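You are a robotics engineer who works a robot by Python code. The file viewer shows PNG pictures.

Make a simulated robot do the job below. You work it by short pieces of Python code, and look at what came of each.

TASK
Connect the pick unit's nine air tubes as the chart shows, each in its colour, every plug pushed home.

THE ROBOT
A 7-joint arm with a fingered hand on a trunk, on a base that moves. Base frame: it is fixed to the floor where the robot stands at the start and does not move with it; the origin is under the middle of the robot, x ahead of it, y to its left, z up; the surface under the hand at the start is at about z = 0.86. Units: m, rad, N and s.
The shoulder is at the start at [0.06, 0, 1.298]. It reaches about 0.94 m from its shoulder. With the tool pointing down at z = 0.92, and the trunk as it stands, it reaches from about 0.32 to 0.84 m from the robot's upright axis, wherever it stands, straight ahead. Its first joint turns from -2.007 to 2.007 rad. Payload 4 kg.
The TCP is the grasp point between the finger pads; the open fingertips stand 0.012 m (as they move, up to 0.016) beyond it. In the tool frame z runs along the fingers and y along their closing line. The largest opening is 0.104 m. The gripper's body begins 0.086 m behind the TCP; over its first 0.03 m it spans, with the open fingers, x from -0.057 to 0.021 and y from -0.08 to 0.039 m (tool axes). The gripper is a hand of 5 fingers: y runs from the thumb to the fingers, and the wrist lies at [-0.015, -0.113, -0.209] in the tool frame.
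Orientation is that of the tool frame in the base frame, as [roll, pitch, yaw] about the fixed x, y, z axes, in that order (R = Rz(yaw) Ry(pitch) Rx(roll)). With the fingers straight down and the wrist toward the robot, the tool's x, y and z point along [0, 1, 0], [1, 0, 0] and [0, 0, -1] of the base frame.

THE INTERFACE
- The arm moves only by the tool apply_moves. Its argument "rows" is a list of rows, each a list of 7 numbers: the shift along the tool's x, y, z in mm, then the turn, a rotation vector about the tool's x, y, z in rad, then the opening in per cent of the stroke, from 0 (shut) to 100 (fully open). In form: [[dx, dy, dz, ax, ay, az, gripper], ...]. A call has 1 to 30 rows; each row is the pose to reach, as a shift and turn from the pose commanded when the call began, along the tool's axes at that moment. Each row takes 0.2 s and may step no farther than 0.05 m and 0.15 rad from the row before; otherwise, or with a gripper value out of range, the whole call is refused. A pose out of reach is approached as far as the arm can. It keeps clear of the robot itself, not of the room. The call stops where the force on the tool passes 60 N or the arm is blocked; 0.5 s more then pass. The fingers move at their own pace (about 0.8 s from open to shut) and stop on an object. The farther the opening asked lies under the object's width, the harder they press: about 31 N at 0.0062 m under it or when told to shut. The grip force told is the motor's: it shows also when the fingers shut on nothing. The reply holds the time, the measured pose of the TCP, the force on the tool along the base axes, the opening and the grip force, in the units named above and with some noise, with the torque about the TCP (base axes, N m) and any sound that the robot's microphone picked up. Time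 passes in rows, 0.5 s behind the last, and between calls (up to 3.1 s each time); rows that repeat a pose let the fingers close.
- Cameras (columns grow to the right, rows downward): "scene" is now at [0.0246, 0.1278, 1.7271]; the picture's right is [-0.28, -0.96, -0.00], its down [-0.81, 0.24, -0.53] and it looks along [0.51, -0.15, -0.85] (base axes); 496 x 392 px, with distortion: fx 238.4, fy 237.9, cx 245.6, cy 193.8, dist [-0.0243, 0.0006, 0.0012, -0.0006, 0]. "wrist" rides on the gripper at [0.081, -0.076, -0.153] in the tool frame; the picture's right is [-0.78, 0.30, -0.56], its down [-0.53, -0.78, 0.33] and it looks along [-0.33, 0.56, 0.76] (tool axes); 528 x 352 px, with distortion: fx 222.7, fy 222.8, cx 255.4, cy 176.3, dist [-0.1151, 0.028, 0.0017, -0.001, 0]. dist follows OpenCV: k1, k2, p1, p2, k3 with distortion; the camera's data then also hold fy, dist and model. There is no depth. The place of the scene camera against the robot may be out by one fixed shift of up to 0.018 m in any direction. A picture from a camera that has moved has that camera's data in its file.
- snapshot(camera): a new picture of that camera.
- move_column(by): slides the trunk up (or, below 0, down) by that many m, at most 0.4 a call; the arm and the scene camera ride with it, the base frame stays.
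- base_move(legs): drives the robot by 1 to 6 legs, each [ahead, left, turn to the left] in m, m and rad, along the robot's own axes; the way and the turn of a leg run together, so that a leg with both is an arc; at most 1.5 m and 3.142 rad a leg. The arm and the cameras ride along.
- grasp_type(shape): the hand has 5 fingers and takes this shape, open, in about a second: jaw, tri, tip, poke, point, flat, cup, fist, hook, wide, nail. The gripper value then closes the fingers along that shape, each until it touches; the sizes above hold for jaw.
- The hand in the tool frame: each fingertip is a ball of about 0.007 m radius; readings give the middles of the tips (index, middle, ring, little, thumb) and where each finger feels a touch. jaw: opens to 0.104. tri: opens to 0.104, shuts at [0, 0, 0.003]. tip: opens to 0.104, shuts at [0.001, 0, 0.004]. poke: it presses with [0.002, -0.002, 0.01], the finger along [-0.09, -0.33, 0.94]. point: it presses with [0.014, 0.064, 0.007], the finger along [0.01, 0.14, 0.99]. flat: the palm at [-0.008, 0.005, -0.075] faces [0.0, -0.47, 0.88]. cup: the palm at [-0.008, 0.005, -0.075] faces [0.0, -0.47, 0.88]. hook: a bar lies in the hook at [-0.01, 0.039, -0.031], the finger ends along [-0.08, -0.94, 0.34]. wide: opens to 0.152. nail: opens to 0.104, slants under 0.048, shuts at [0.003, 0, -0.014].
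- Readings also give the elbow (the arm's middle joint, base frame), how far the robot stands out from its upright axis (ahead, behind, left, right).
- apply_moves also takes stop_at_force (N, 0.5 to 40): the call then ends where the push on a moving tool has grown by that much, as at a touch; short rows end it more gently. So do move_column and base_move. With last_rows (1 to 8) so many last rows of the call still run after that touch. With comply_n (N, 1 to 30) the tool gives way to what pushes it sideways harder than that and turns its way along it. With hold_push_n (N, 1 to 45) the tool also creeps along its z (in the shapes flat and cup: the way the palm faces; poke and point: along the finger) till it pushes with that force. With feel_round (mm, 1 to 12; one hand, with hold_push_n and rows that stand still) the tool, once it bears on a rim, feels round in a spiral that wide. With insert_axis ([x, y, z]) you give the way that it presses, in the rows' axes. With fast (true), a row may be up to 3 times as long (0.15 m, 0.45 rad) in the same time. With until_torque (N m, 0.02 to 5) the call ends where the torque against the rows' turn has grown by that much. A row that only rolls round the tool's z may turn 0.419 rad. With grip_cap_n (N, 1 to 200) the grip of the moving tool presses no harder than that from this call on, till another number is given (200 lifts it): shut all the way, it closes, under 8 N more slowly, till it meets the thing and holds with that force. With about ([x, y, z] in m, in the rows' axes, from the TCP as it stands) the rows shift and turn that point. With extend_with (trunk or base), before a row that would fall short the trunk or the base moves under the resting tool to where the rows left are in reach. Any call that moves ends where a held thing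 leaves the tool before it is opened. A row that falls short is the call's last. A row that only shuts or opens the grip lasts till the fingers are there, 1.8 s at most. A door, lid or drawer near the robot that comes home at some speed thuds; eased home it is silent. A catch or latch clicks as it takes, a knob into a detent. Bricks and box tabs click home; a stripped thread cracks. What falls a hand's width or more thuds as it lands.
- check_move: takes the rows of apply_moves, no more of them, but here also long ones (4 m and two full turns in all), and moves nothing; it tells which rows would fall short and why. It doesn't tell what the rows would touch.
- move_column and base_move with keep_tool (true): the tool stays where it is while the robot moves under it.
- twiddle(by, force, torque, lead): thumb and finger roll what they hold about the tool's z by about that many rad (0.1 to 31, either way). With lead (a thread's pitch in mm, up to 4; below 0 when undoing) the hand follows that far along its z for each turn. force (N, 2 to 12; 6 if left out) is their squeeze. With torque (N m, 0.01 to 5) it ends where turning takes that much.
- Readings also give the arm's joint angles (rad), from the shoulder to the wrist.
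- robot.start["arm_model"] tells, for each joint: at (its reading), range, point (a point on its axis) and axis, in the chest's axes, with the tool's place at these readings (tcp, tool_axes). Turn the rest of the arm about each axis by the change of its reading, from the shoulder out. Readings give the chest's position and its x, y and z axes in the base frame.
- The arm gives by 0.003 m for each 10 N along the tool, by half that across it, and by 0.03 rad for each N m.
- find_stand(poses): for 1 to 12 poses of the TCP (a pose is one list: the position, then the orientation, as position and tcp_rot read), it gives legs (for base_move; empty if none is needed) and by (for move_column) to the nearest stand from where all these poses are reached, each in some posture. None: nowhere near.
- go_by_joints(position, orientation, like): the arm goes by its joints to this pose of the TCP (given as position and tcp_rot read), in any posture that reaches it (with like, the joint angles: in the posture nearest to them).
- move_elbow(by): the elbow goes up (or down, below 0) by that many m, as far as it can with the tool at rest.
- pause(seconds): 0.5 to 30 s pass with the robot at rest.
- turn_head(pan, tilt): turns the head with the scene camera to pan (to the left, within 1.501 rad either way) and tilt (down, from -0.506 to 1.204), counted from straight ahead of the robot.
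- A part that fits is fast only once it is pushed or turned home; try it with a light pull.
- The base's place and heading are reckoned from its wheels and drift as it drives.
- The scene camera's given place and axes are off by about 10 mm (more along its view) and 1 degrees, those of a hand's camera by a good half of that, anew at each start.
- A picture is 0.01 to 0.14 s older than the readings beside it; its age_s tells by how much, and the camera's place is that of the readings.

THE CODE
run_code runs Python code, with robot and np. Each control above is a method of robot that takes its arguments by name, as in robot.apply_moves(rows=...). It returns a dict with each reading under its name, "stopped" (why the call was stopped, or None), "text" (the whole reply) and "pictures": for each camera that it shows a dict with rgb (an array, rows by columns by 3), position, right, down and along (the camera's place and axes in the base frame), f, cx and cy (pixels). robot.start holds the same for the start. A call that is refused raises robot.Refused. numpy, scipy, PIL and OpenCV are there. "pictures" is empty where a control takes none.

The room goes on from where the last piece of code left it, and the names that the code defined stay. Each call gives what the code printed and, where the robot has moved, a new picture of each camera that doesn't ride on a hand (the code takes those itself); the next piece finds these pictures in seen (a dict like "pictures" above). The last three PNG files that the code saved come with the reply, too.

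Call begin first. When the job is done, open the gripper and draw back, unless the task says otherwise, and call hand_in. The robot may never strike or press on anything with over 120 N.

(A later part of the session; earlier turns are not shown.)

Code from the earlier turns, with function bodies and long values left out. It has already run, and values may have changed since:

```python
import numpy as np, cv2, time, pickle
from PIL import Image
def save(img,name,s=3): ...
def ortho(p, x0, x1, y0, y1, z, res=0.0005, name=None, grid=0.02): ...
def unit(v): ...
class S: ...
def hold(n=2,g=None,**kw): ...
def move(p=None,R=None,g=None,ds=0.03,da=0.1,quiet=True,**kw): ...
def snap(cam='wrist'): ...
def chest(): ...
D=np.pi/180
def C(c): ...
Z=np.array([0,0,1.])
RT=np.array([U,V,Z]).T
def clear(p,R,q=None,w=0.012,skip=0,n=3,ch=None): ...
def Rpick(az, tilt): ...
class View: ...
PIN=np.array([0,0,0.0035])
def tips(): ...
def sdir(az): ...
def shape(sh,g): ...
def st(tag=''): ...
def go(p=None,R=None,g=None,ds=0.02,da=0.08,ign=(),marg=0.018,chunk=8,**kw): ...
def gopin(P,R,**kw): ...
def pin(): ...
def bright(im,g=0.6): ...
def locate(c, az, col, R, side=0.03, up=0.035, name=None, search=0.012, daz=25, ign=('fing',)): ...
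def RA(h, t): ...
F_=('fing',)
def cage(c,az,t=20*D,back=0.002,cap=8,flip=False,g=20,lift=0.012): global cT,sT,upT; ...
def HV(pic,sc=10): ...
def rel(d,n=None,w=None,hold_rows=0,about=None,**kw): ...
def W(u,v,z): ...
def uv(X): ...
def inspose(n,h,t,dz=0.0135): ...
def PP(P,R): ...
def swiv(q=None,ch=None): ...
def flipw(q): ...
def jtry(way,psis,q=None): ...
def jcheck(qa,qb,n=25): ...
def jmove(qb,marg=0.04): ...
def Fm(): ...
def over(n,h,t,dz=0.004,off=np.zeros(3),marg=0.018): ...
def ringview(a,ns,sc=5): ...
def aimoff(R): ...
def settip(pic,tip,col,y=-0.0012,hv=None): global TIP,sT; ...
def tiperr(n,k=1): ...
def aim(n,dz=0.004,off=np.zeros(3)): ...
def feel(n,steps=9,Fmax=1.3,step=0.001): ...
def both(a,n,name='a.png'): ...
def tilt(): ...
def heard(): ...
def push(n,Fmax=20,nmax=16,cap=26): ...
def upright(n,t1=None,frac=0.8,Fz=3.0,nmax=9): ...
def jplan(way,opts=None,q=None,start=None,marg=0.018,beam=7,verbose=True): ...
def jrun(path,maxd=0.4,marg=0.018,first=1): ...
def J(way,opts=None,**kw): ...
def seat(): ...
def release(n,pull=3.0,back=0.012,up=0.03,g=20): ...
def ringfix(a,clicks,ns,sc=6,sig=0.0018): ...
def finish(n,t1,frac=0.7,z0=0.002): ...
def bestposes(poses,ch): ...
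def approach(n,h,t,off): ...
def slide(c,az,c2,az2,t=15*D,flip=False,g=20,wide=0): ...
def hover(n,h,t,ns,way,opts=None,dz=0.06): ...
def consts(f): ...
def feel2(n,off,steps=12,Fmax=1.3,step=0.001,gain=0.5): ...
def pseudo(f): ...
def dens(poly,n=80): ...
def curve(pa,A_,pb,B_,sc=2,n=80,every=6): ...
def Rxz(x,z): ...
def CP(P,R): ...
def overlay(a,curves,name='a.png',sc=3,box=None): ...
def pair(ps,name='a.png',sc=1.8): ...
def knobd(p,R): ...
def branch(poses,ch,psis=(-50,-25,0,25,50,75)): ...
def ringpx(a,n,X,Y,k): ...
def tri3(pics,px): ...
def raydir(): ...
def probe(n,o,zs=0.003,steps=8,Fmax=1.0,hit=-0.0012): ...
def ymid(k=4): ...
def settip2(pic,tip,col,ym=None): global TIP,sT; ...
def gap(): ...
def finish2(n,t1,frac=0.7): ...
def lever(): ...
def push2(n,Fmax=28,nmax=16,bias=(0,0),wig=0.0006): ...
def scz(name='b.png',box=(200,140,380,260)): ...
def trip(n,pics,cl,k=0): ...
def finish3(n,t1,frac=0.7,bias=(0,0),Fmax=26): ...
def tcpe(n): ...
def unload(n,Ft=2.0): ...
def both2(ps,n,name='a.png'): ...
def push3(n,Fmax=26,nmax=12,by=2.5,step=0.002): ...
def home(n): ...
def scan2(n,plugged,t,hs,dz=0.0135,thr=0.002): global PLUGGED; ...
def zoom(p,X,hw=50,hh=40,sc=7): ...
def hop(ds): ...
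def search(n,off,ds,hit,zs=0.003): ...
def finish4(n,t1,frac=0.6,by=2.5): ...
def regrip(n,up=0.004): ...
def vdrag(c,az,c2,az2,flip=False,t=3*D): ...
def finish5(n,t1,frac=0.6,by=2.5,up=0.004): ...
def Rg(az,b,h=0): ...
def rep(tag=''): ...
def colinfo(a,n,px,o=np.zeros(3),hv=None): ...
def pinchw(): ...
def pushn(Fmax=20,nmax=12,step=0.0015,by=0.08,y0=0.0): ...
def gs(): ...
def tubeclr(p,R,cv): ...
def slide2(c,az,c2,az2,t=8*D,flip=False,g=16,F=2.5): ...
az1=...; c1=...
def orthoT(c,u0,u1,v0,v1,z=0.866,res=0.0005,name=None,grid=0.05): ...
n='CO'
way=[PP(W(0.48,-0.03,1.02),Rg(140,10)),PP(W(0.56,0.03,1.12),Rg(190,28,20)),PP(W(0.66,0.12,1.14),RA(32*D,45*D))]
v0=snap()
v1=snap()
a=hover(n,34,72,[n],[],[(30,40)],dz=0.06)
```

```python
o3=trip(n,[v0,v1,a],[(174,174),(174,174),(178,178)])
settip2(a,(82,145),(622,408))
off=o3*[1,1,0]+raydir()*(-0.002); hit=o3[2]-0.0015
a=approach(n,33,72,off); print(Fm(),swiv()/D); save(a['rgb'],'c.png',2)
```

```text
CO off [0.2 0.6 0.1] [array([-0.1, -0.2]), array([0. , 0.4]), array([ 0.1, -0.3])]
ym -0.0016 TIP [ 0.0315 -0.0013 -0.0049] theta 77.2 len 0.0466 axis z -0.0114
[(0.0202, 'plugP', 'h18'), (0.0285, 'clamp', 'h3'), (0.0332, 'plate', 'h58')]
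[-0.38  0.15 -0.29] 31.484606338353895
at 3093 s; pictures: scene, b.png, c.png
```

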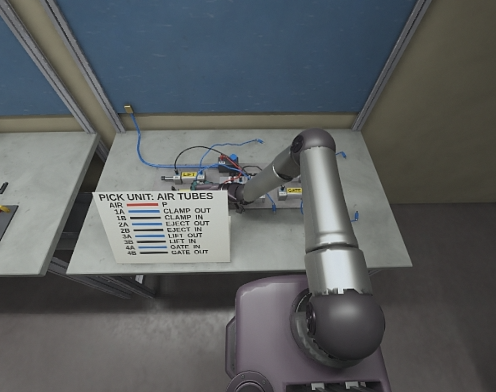

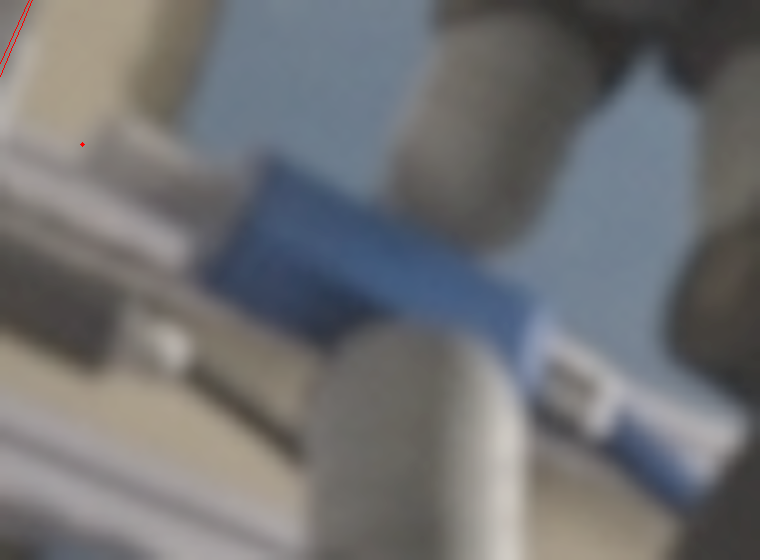

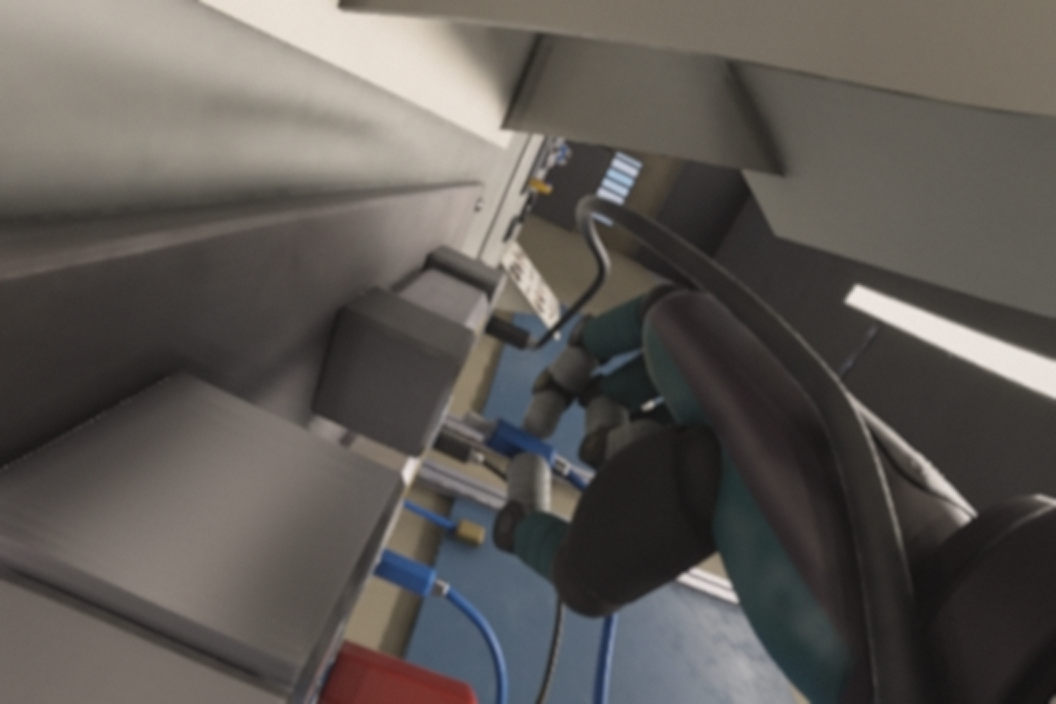

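```python
yh=unit(S.R[:,1]*[1,1,0]); hh=unit(S.R[:,2]*[1,1,0])
ok,a=probe(n,off,zs=0.005,steps=10,hit=hit); o=off
if not ok: ok,a,o=search(n,off,(-0.002,0.002,-0.004),hit)
print(ok, tiperr(n)[0]@RT*1000, Fm(), gap(), pinchw()); both(a,n)
```

```text
aim err [ 0.  -0.1  1.1] F0 [ 0.12  0.11 -0.16]
  feel cmd 4.0 [-0.9  0.3  4.5] F [ 0.  -0.3 -0.1] gf 11.2 w 0.0059
  feel cmd 3.0 [0.1 0.2 3.8] F [0.1 0.3 0.1] gf 11.1 w 0.0059
  feel cmd 2.0 [-0.3 -0.5  3.7] F [ 0.3 -0.2 -0.1] gf 11.5 w 0.0059
  feel cmd 1.0 [0.6 0.4 2.3] F [ 0.  -0.2  0.2] gf 10.9 w 0.006
  feel cmd 0.0 [ 0.4 -0.1  1.2] F [ 0.4 -0.  -0.2] gf 10.4 w 0.0057
  feel cmd -1.0 [-1.1 -0.   0.8] F [ 0.  -0.2  1.2] gf 11.1 w 0.0056
try -0.002
aim err [-0.  -0.6  1.2] F0 [ 0.19  0.21 -0.32]
  feel cmd 2.6 [-0.5 -0.2  3.1] F [ 0.1  0.  -0.1] gf 10.9 w 0.0053
  feel cmd 1.6 [-0.1  0.1  2.1] F [-0.1  0.2 -0.4] gf 10.6 w 0.0053
  feel cmd 0.6 [ 1.4 -0.4  1.2] F [-0.4 -0.2 -0.2] gf 11.1 w 0.0053
  feel cmd -0.4 [ 0.6 -0.4 -0.4] F [ 0.3  0.  -0.3] gf 10.8 w 0.0053
  feel cmd -1.4 [ 0.4  0.1 -0.7] F [1.3 0.1 0.6] gf 10.7 w 0.0046
  feel cmd -2.4 [-0.  -1.2 -2.7] F [ 2.  -1.6  0.9] gf 23.8 w 0.0045
  feel cmd -3.4 [ 0.3 -1.  -3.1] F [ 1.7 -2.5  2.3] gf 24.3 w 0.004
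True [-1.5441 -3.7621 -3.0647] [ 1.7  -2.53  2.26] 0.021816965875208223 [ 1.7 -1.8 25.8]
at 3113 s; pictures: scene, a.png
```

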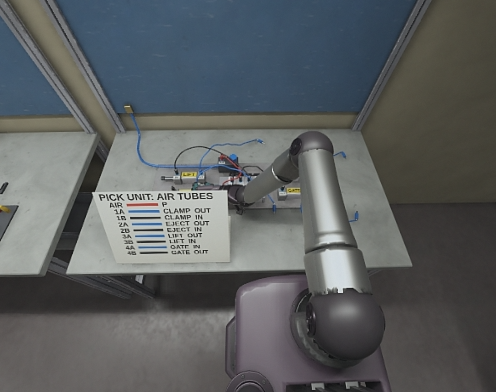

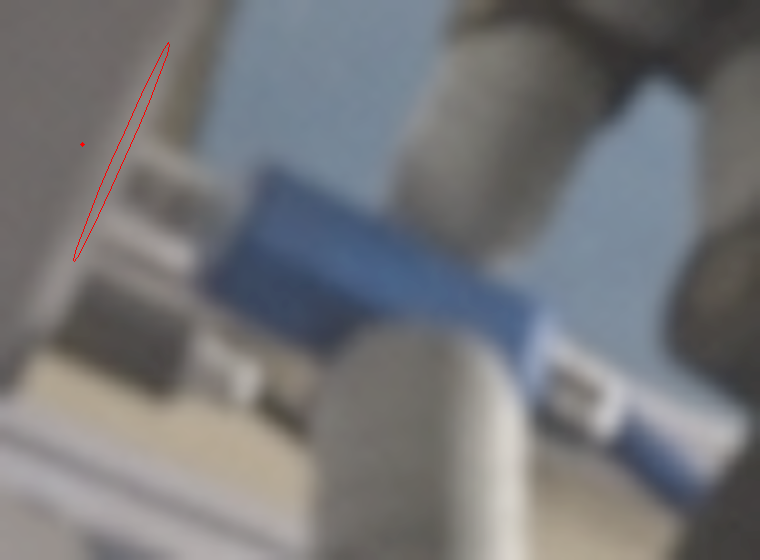

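```python
hold(3,0,grip_cap_n=30); F=rep()
rel(yh*np.clip(F@yh*0.0003,-0.001,0.001)+hh*np.clip(F@hh*0.0003,-0.001,0.001),n=1,hold_rows=3); F=rep()
pushn(5,5,0.001,0); print(pinchw()); a=snap()
for px in [(622,408),(535,362),(235,225)]: colinfo(a,n,px,o3)
both(a,n)
```

```text
h 11.0 y -0.4 z 25.6 | Fh -0.0 Fy -2.8 Fz 2.5 [0.0031, 0.0091, -0.0129] [0.0026, -0.0126, -0.0151] 30.2 []
 h 10.9 y -0.7 z 25.6 | Fh 0.0 Fy -1.8 Fz 1.0 [0.0031, 0.0091, -0.0129] [0.0026, -0.0126, -0.0151] 30.4 []
dn h 10.8 y -0.9 z 25.5 | Fh -0.3 Fy -0.9 Fz 2.5 [0.0031, 0.0091, -0.0129] [0.0026, -0.0126, -0.0151] 29.9 []
dn h 10.8 y -0.9 z 24.1 | Fh 0.3 Fy -0.9 Fz 4.0 [0.0031, 0.0091, -0.0129] [0.0026, -0.0126, -0.0151] 30.0 []
dn h 11.9 y -0.9 z 25.0 | Fh -0.0 Fy -0.1 Fz 5.9 [0.0025, 0.009, -0.0135] [0.0026, -0.0126, -0.0151] 30.1 []
[ 2.9 -2.9 26.1]
height 43.0  lateral(left of ray) -3.6 ray az 57
height 35.2  lateral(left of ray) -2.9 ray az 57
height 9.6  lateral(left of ray) -2.3 ray az 57
at 3117 s; pictures: scene, a.png
```

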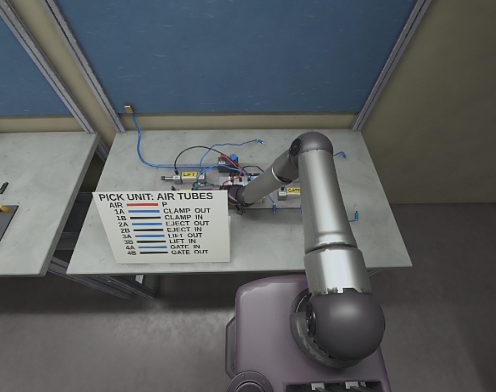

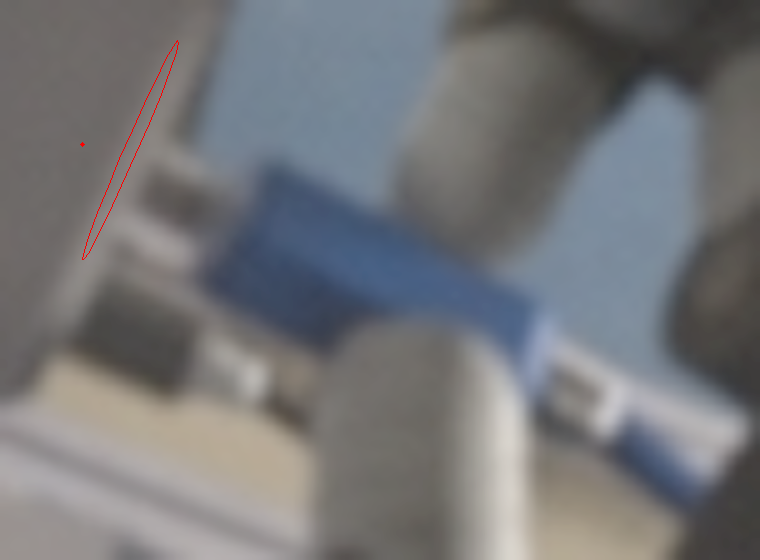

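```python
ok=pushn(19,14,by=0.10); print(ok,pinchw(),clear(S.p,S.R,S.q,n=3)); b=snap(); both(b,n)
```

```text
dn h 12.1 y 0.2 z 22.2 | Fh 0.5 Fy 0.0 Fz 6.7 [0.0036, 0.0095, -0.0126] [0.0031, -0.0109, -0.015] 31.0 []
dn h 12.4 y 0.2 z 21.9 | Fh -1.7 Fy -0.2 Fz 9.3 [0.0025, 0.009, -0.013] [0.0031, -0.0109, -0.015] 29.7 []
dn h 9.6 y -1.7 z 21.7 | Fh -0.4 Fy 0.7 Fz 11.5 [0.0025, 0.009, -0.013] [0.0026, -0.0112, -0.0151] 30.1 []
dn h 9.4 y -1.5 z 21.2 | Fh -0.4 Fy 1.0 Fz 11.9 [0.0025, 0.009, -0.013] [0.0026, -0.0112, -0.0151] 29.7 []
dn h 9.9 y 0.8 z 20.9 | Fh -0.4 Fy 0.8 Fz 13.4 [0.0025, 0.009, -0.013] [0.0015, -0.0108, -0.015] 29.4 []
dn h 10.2 y -0.2 z 18.5 | Fh -2.5 Fy 1.2 Fz 17.1 [0.0025, 0.009, -0.013] [0.0015, -0.0108, -0.015] 30.4 []
dn h 9.3 y -0.9 z 17.9 | Fh -1.8 Fy 2.3 Fz 19.2 [0.0025, 0.009, -0.013] [0.0015, -0.0108, -0.015] 29.5 []
False [-0.3 -2.3 19.8] [(0.0107, 'clamp', 'h3'), (0.0119, 'plugP', 'h18'), (0.0152, 'table', 'h58')]
at 3122 s; pictures: scene, a.png
```

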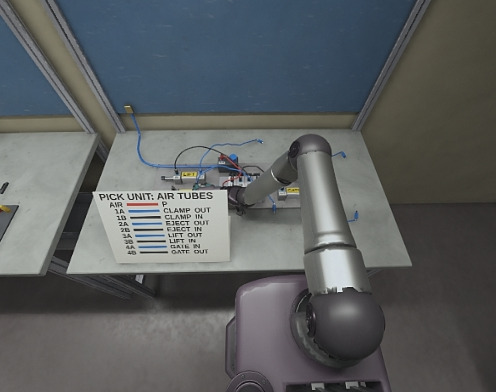

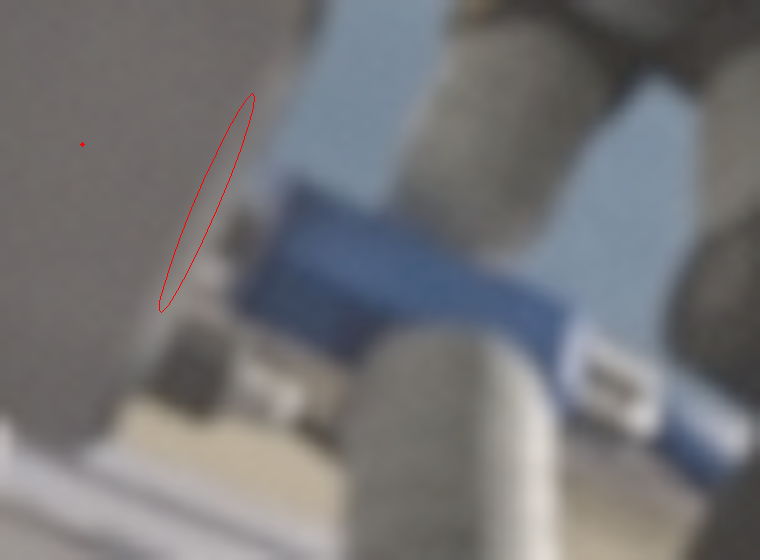

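```python
ok=pushn(24,6,by=0.10); print(ok,pinchw(),clear(S.p,S.R,S.q,n=3)); b=snap(); both(b,n)
```

```text
dn h 9.3 y 0.3 z 18.3 | Fh -1.7 Fy 2.1 Fz 18.6 [0.0025, 0.009, -0.013] [-0.0001, -0.0106, -0.0157] 29.8 []
dn h 10.2 y -0.3 z 13.2 | Fh -2.3 Fy 2.1 Fz 14.1 [0.0025, 0.009, -0.013] [-0.0001, -0.0106, -0.0157] 30.1 ['heard: snap']
True [ 0.4 -2.  14.7] [(0.006, 'clamp', 'h3'), (0.0105, 'table', 'h58'), (0.0129, 'manif', 'h18')]
at 3123 s; pictures: scene, a.png
```

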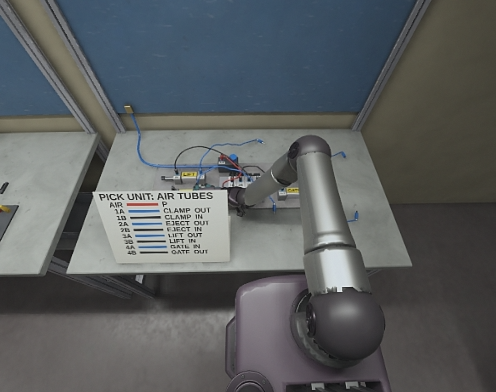

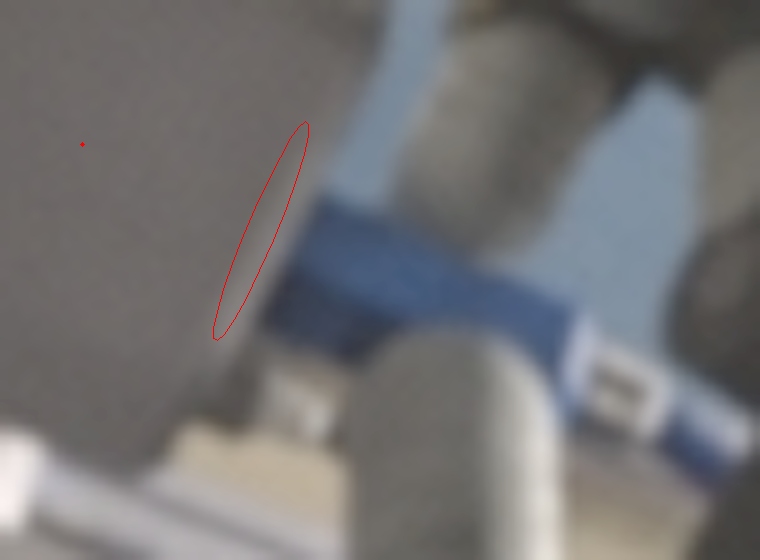

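```python
colinfo(b,n,(668,415),o3); home(n)
print(release(n,back=0.02,up=0.04,g=15)); print(clear(S.p,S.R,S.q,n=3)); b=snap()
go(S.p+RT@np.array([0.0,-0.012,0.04]),S.R,ign=F_,marg=0.012); hold(2); a=snap(); print(Fm(),clear(S.p,S.R,S.q,n=3))
pair([b,a])
```

```text
height 35.5  lateral(left of ray) -1.1 ray az 57
pull [-0.17  1.17 -3.53] steps 3 tip [ -4.1  -5.2 -13.3]
released uv [0.6276 0.2293 0.9681] F [0.8, 0.2, 0.0] w 0.0171 gf 0.0 touch None stop None
True
[(0.0264, 'plugP', 'h18'), (0.0267, 'plugCO', 'h11'), (0.0321, 'gusset', 'h10')]
[-0.09  0.1   0.42] [(0.0291, 'chart', 'h55'), (0.0452, 'gusset', 'h10'), (0.0594, 'plugP', 'h18')]
at 3133 s; pictures: scene, a.png
```

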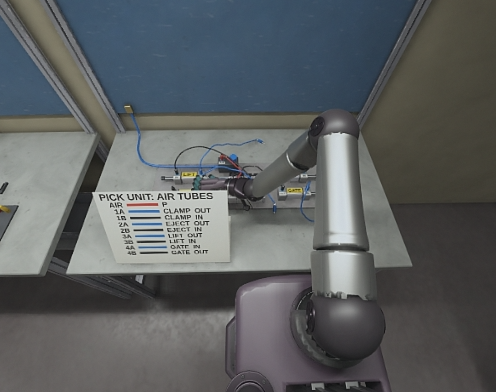

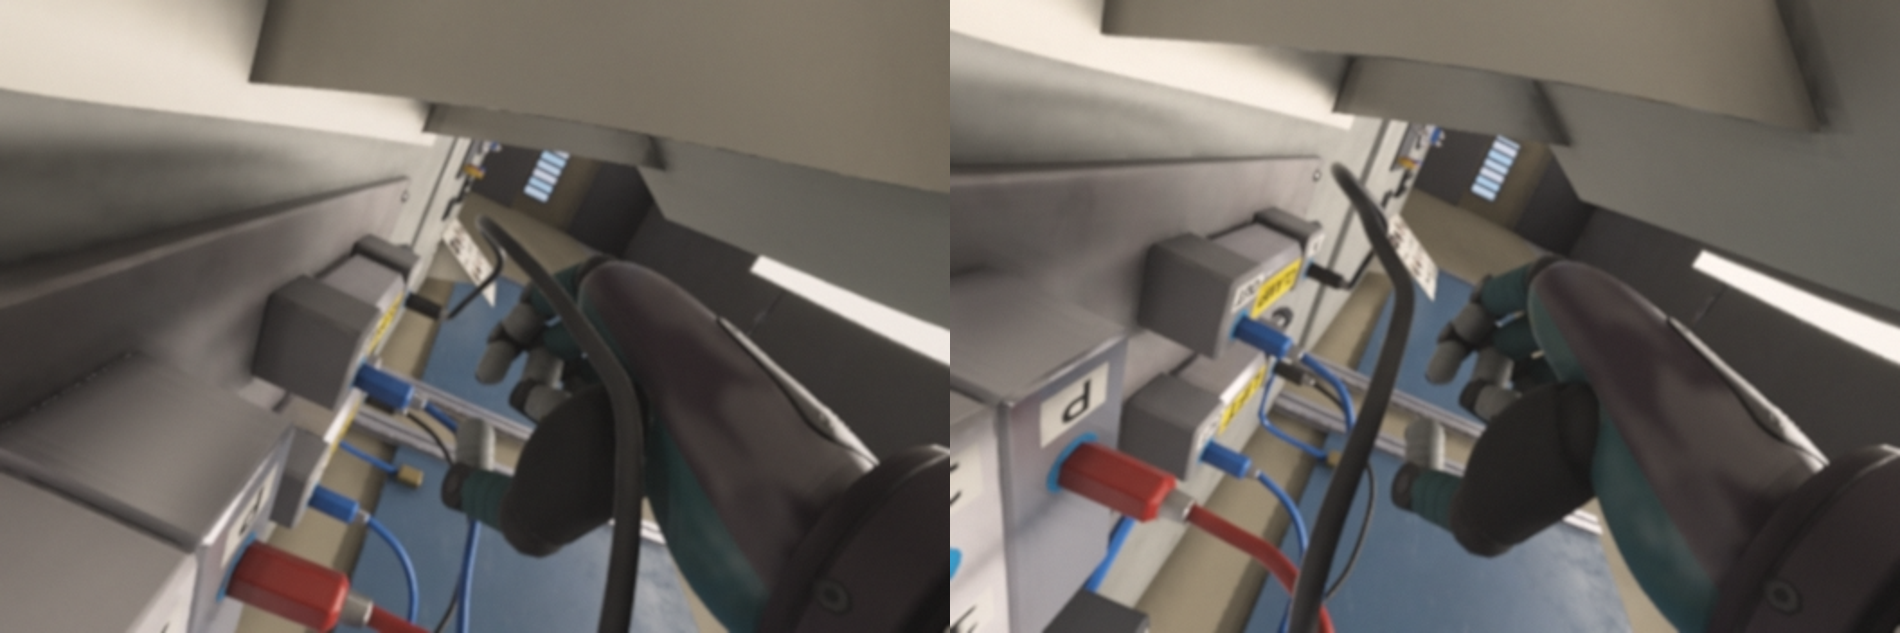

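```python
go(S.p+RT@np.array([0.0,-0.02,0.04]),RA(34*D,64*D),ign=F_,marg=0.012); print(Fm())
J([PP(W(0.65,0.15,1.12),RA(32*D,52*D)),PP(W(0.62,0.0,1.16),RA(20*D,40*D))],[(30,40),(10,20,30)]); hold(3); b=snap()
J([PP(W(0.56,-0.12,1.08),Rg(140,10))],[(0,10,20)]); hold(3); a=snap()
save(b['rgb'],'a.png',2); save(a['rgb'],'b.png',2); orthoT(C(a),0.46,0.74,-0.20,0.16,res=0.0004,name='c.png',grid=0.02)
```

```text
[-0.4 -0.4  0.3]
plan psi [24. 30. 20.] clr (0.0474, 'chart', 'h54', 0) lim 0.68 q1 [ 0.51  0.75  0.53  1.81 -2.19 -0.68  0.05]
plan psi [18. 20.] clr (0.115, 'chart', 'h6', 0) lim 0.63 q1 [ 0.74  0.8   0.49  2.02 -1.72 -0.36  0.41]
at 3145 s; pictures: scene, a.png, b.png, c.png
```

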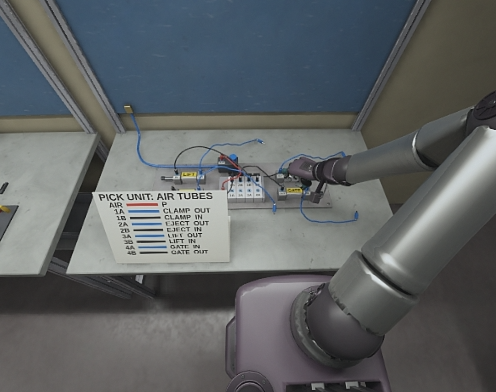

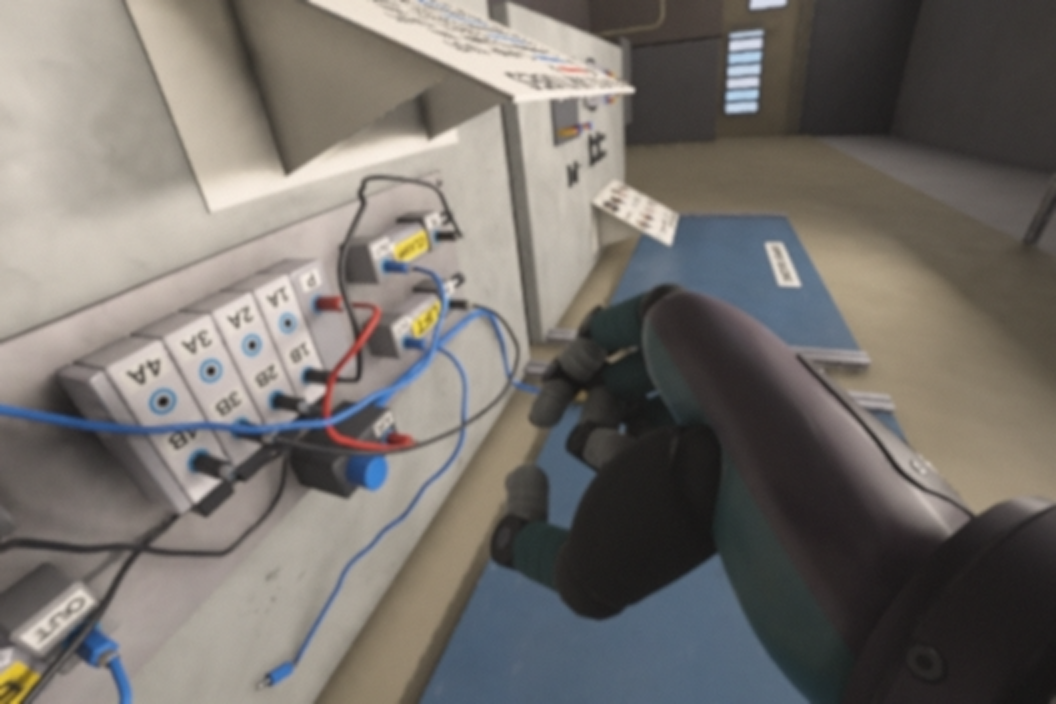

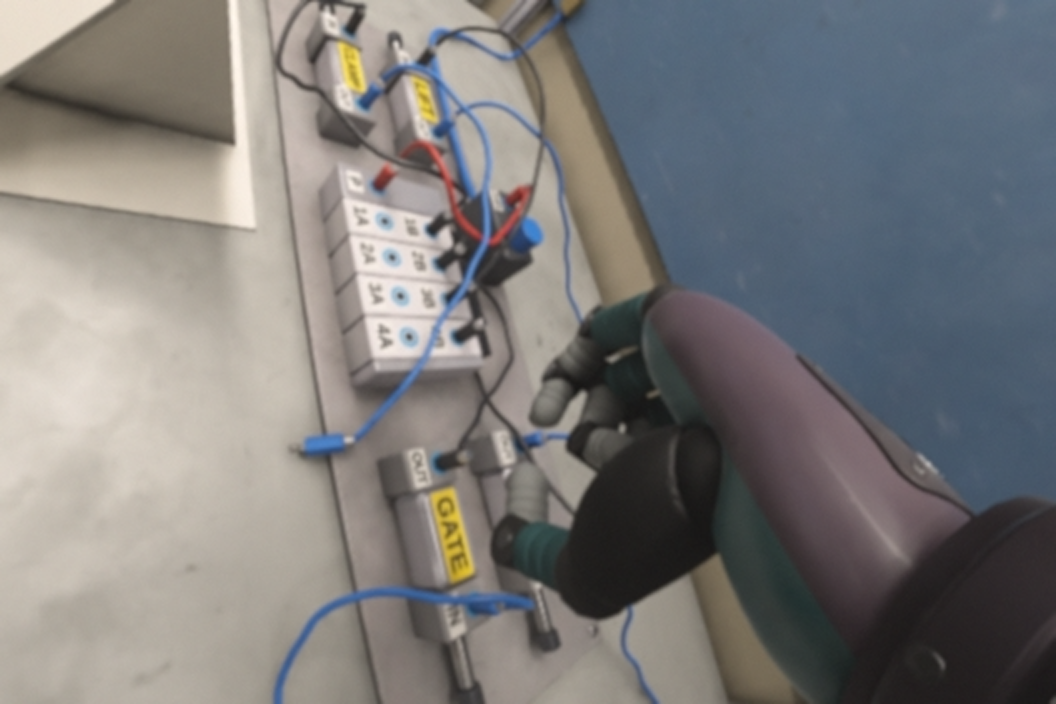

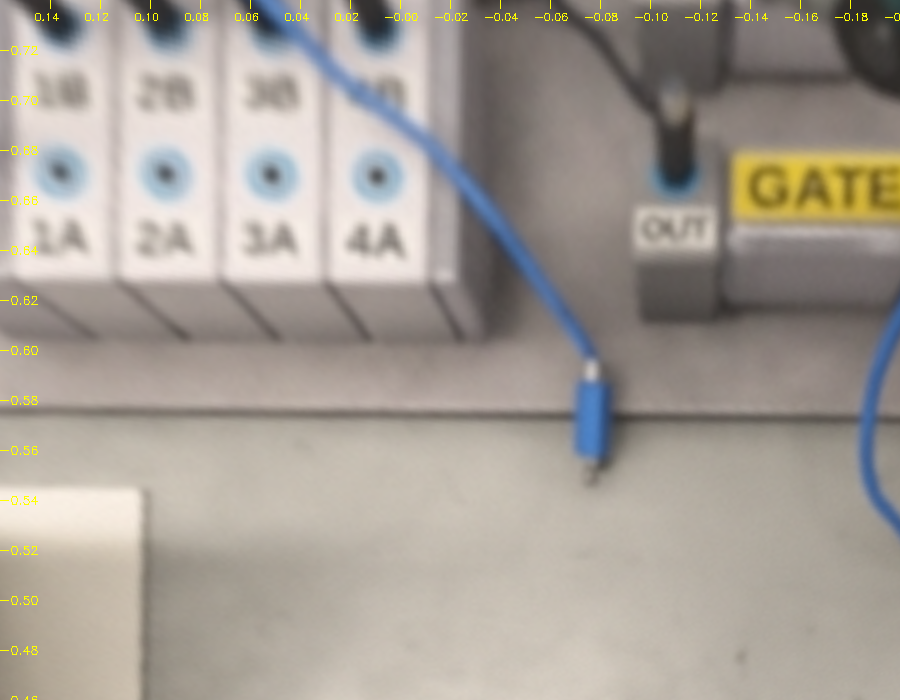

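```python
c=W(0.563,-0.078,0.866)
shape('tip',16)
for az_,t_ in ((180,0),(180,8),(0,8),(160,4)):
    R=Rpick(az_*D,t_*D); print(az_,t_,clear(c+Z*0.003-R@PIN,R,n=4,w=0.017))
```

```text
180 0 [(0.0008, 'gate', 'h37'), (0.0015, 'table', 'h0'), (0.003, 'plate', 'h11'), (0.0106, 'manif', 'h32')]
180 8 [(-0.002, 'gate', 'h37'), (0.0015, 'table', 'h11'), (0.0026, 'plate', 'h12'), (0.0058, 'manif', 'h32')]
0 8 [(0.0015, 'table', 'h11'), (0.003, 'plate', 'h1'), (0.0294, 'manif', 'h18'), (0.0299, 'chart', 'h57')]
160 4 [(-0.0062, 'gate', 'h36'), (-0.0025, 'plate', 'h1'), (0.0015, 'table', 'h11'), (0.017, 'manif', 'h25')]
at 3150 s; pictures: scene
```

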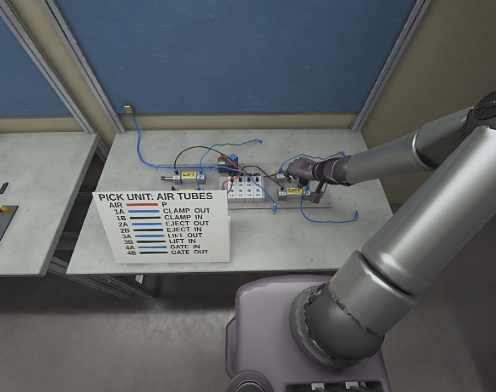

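```python
for az_,t_ in ((180,-15),(190,-15),(185,-25),(195,-25)):
    R=Rpick(az_*D,t_*D); print(az_,t_,clear(c+Z*0.003-R@PIN,R,n=5,w=0.017)); branch([(c+Z*0.003-R@PIN,R)],chest(),psis=(-25,0,25))
```

```text
180 -15 [(0.0015, 'table', 'h11'), (0.0031, 'plate', 'h11'), (0.0151, 'gate', 'h37'), (0.0201, 'manif', 'h28'), (0.0366, 'plugGO', 'h37')]
  -25:0.99/-0.05(-1.4,-1.0,-0.1) 0:1.02/-0.06(-1.7,-0.7,-0.1) 25:0.61/0.03(-2.2,-0.4,0.2)
190 -15 [(0.0003, 'plate', 'h11'), (0.0015, 'table', 'h11'), (0.0165, 'gate', 'h37'), (0.0193, 'manif', 'h35'), (0.0384, 'plugGO', 'h37')]
  -25:0.95/-0.05(-1.6,-1.1,-0.1) 0:0.91/-0.12(-2.0,-0.8,-0.0) 25:0.33/0.17(-2.5,-0.5,0.3)
185 -25 [(0.0015, 'table', 'h11'), (0.0018, 'plate', 'h11'), (0.0258, 'gate', 'h37'), (0.0284, 'manif', 'h35'), (0.0467, 'plugGO', 'h37')]
  -25:0.94/0.26(-1.3,-1.1,-0.4) 0:0.96/0.31(-1.6,-0.7,-0.5) 25:0.92/0.21(-1.9,-0.4,-0.3)
195 -25 [(-0.0011, 'plate', 'h11'), (0.0015, 'table', 'h11'), (0.0262, 'gate', 'h37'), (0.0289, 'manif', 'h35'), (0.0474, 'plugGO', 'h37')]
  -25:0.91/0.25(-1.5,-1.1,-0.4) 0:1.04/0.22(-1.8,-0.8,-0.4) 25:0.56/-0.02(-2.3,-0.5,-0.1)
at 3150 s; pictures: none, as the robot has not moved
```

```python
R=Rpick(180*D,-22*D)
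gopin(W(0.55,-0.09,0.98),R,ign=F_)
slide2(W(0.5625,-0.078,0.866),180*D,W(0.485,-0.06,0.866),200*D,t=-22*D)
shape('nail',20)
gopin(W(0.47,-0.10,0.97),Rpick(160*D,0),ign=F_); hold(3)
a=snap(); save(a['rgb'],'a.png',2); orthoT(C(a),0.40,0.66,-0.16,0.12,res=0.0004,name='c.png',grid=0.02)
```

```text
down: z 0.8729 stopped None
slide uv [ 0.5623 -0.0759  0.873 ] F [0.17, 0.01, 0.34] w 0.01 gf 3.7 touch [[0.0011, 0.0079, 0.0001], None, None, None, [0.0001, -0.0057, 0.0008]] stop None
slid uv [ 0.484  -0.0617  0.873 ] F [0.1, 0.1, 0.6] w 0.0097 gf 3.6 touch None stop None
at 3175 s; pictures: scene, a.png, c.png
```

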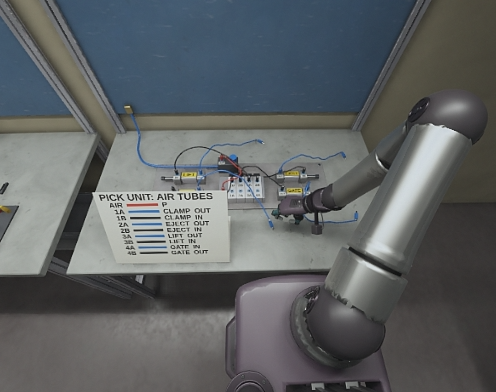

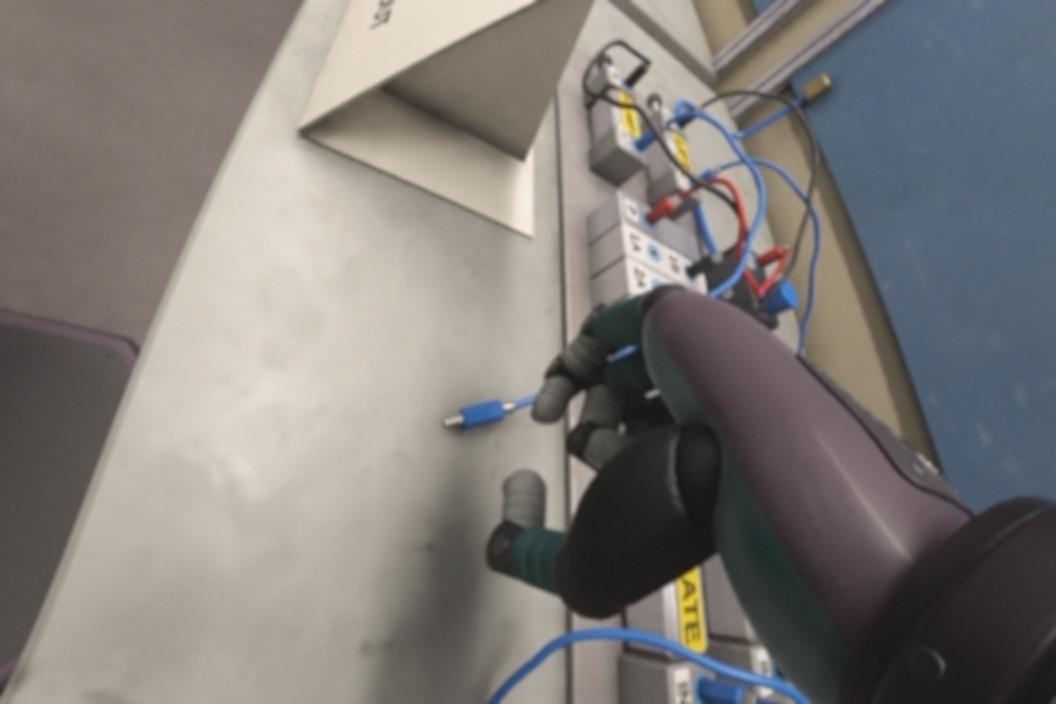

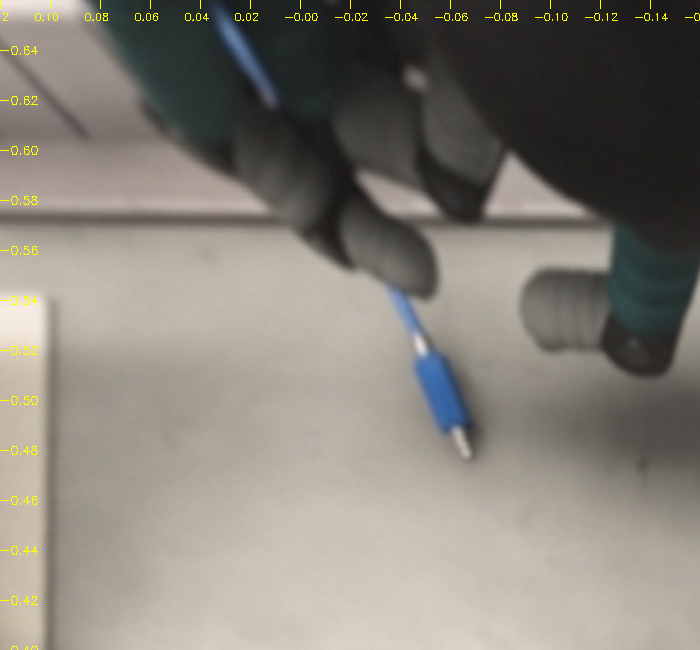

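```python
c=W(0.503,-0.0565,0.866); az=204*D; R=Rpick(az,14*D)
print(clear(*PP(c,R),n=5,w=0.021)); branch([PP(c,R)],chest(),psis=(-50,-35,-20,0,20))
J([PP(c+Z*0.07-sdir(az)*0.01,R)],[(-35,-25,-15)])
c1,az1=locate(c,az,'blue',R,side=0.02,up=0.045,name='b.png'); print(S.q, swiv()/D)
a=snap(); save(a['rgb'],'a.png',2)
```

```text
[(-0.0017, 'table', 'h11'), (0.0165, 'plate', 'h37'), (0.0298, 'plugGO', 'h54'), (0.0307, 'manif', 'h43'), (0.0349, 'gate', 'h54')]
  -50:0.57/0.27(-1.8,-1.4,0.4) -35:0.72/0.32(-2.0,-1.3,0.5) -20:0.63/0.40(-2.2,-1.2,0.5) 0:0.26/0.58(-2.6,-1.0,0.7) 20:-0.15/0.82(-3.0,-0.9,1.0)
plan psi [ 13. -15.] clr (0.0965, 'plugGO', 'h54', 5) lim 0.51 q1 [-0.12  1.28 -0.25  1.4  -2.35 -1.18  0.62]
plug uv [ 0.4996 -0.0566  0.866 ] az 207.6 q 0.72
[-0.119  1.354 -0.248  1.314 -2.346 -1.18   0.635] -15.277436560865825
at 3180 s; pictures: scene, b.png, a.png
```

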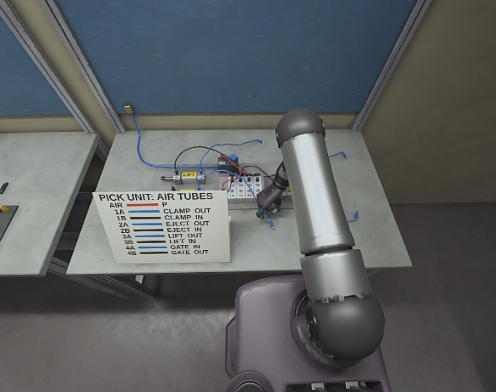

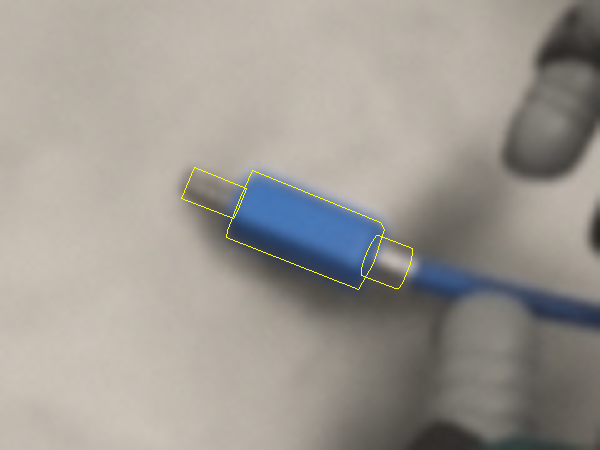

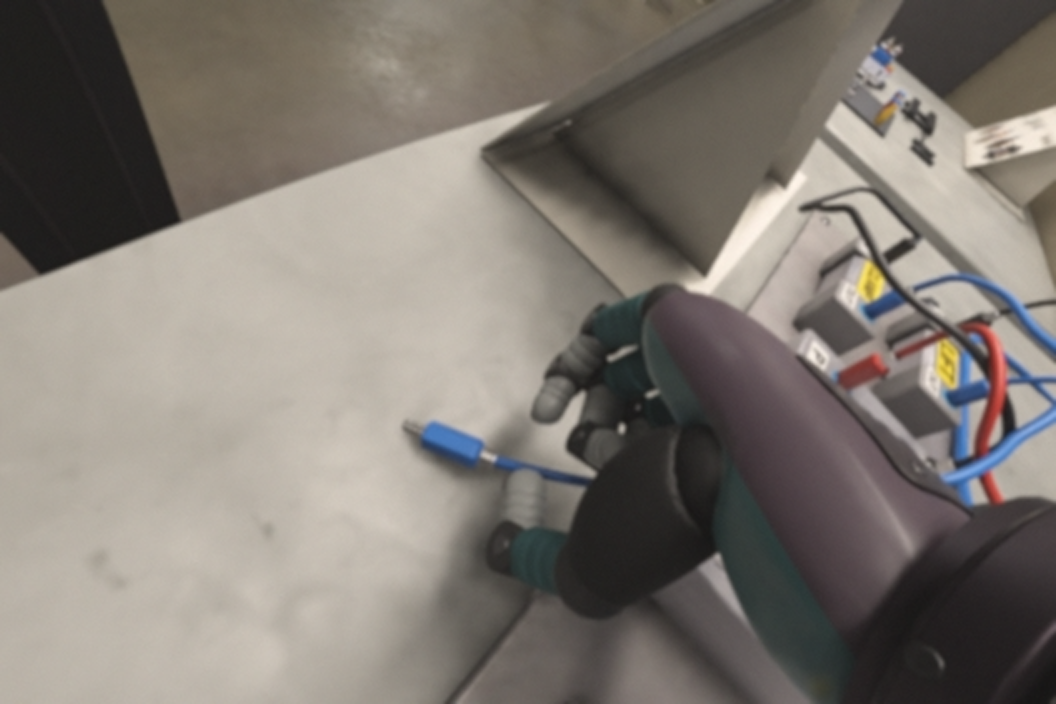

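```python
gopin(c1+Z*0.06+R[:,1]*0.0-sdir(az1)*0.0+RT@np.array([0.01,-0.05,0]),R,ign=F_); hold(3); b=snap()
va=View(a,c1,45,32,8); vb=View(b,c1,45,32,8)
Image.fromarray(np.hstack([va.im,vb.im])).save('b.png')
```

```text
at 3182 s; pictures: scene, b.png
```

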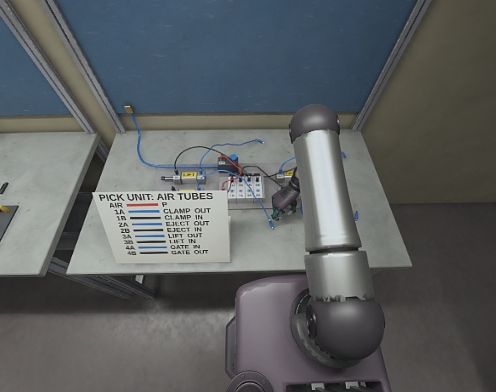

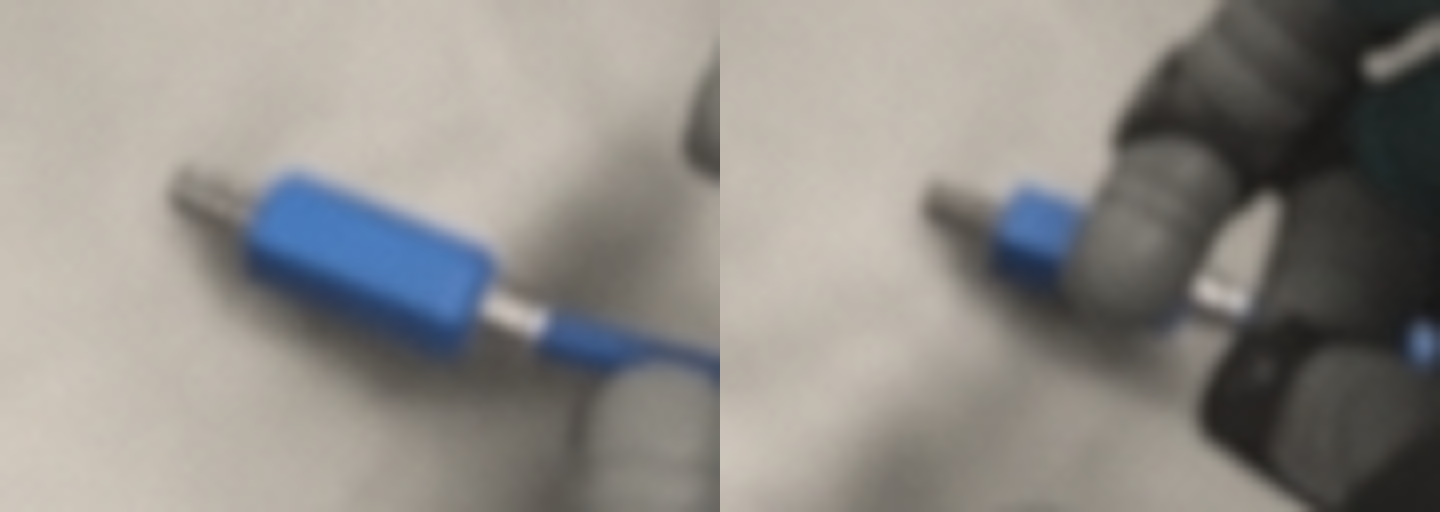

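```python
for pa,pb in (((172,185),(925-720,197)),((545,332),(1247-720,310))):
    X,r=tri3([a,b],[va.uv(*pa),vb.uv(*pb)]); print(uv(X),r)
```

```text
[ 0.4775 -0.0665  0.8623] [array([-0., -0.]), array([0., 0.])]
[ 0.5188 -0.0504  0.8757] [array([-0.1, -0.2]), array([0.1, 0.1])]
at 3182 s; pictures: none, as the robot has not moved
```

```python
c=W(0.502,-0.057,0.8715); az=202*D; R=Rpick(az,10*D)
gopin(c+Z*0.035,R,ign=F_); gopin(c+Z*0.012,R,ign=F_); gopin(c,R,ign=F_,ds=0.004); hold(4); print(uv(pin()),Fm()); b=snap()
hold(7,0,grip_cap_n=3); st('light'); b2=snap()
hold(5,0,grip_cap_n=5,hold_push_n=3); st('pressed'); print(uv(pin()))
hold(1,0,grip_cap_n=8); move(S.p+Z*0.012,ds=0.004); hold(6); st('up'); seat(); gs(); a=snap()
both2([b,b2,a],'1A')
```

```text
[ 0.5026 -0.0548  0.8723] [-0.21  0.03 -0.07]
light uv [ 0.5026 -0.0549  0.8576] F [0.08, 0.07, 0.16] w 0.0065 gf 3.2 touch [[0.0015, 0.0034, -0.0096], None, None, None, [0.0015, -0.0074, -0.0096]] stop None
pressed uv [ 0.5025 -0.0553  0.8568] F [-0.14, 0.5, 2.71] w 0.006 gf 5.0 touch [[0.0025, 0.0038, -0.0094], None, None, None, [0.0016, -0.0082, -0.01]] stop None
[ 0.5024 -0.0552  0.8715]
up uv [ 0.5013 -0.0548  0.8665] F [-0.11, 0.01, -0.13] w 0.0054 gf 8.2 touch [[0.0014, 0.0039, -0.0083], None, None, None, [0.0019, -0.0077, -0.0099]] stop None
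seated uv [ 0.5013 -0.0548  0.8665] F [0.09, 0.11, -0.14] w 0.0032 gf 14.7 touch [[0.0038, 0.004, -0.0093], None, None, None, [0.0013, -0.0073, -0.0091]] stop None
  grip ([0.0046, 0.0039, -0.0085], [0.0011, -0.0083, -0.01]) 0.0213 14.0
at 3196 s; pictures: scene, a.png
```

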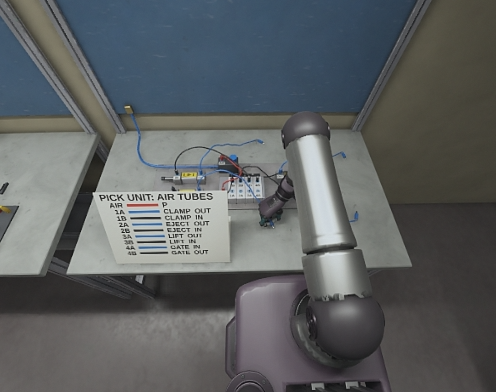

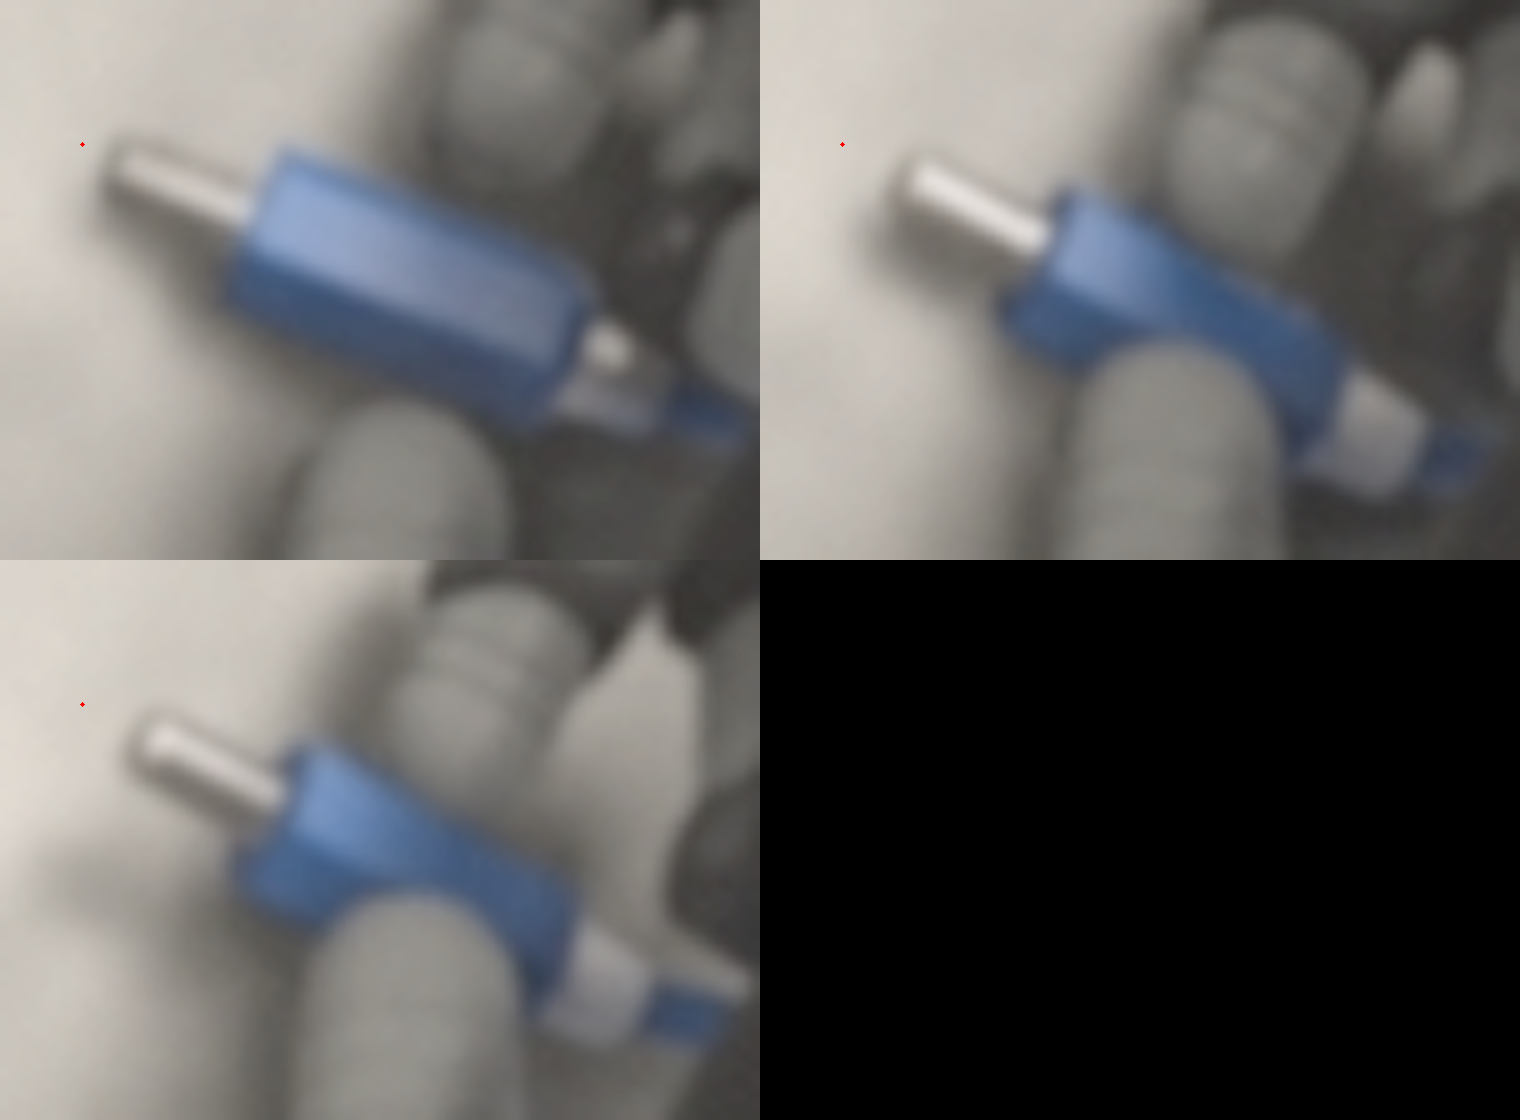

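```python
settip2(a,(130,172),(642,447))
hold(1,0,grip_cap_n=12); hold(10); gs(); tips(); a=snap(); both(a,'1A')
```

```text
ym -0.0023 TIP [ 0.0278 -0.002  -0.0066] theta 82.6 len 0.0469 axis z -0.0098
  grip ([0.006, 0.0027, -0.0097], [0.0041, -0.0071, -0.0094]) 0.021 12.1
  tips [0.0051, 0.0078, -0.0128] [0.0043, -0.013, -0.0155]
at 3200 s; pictures: scene, a.png
```

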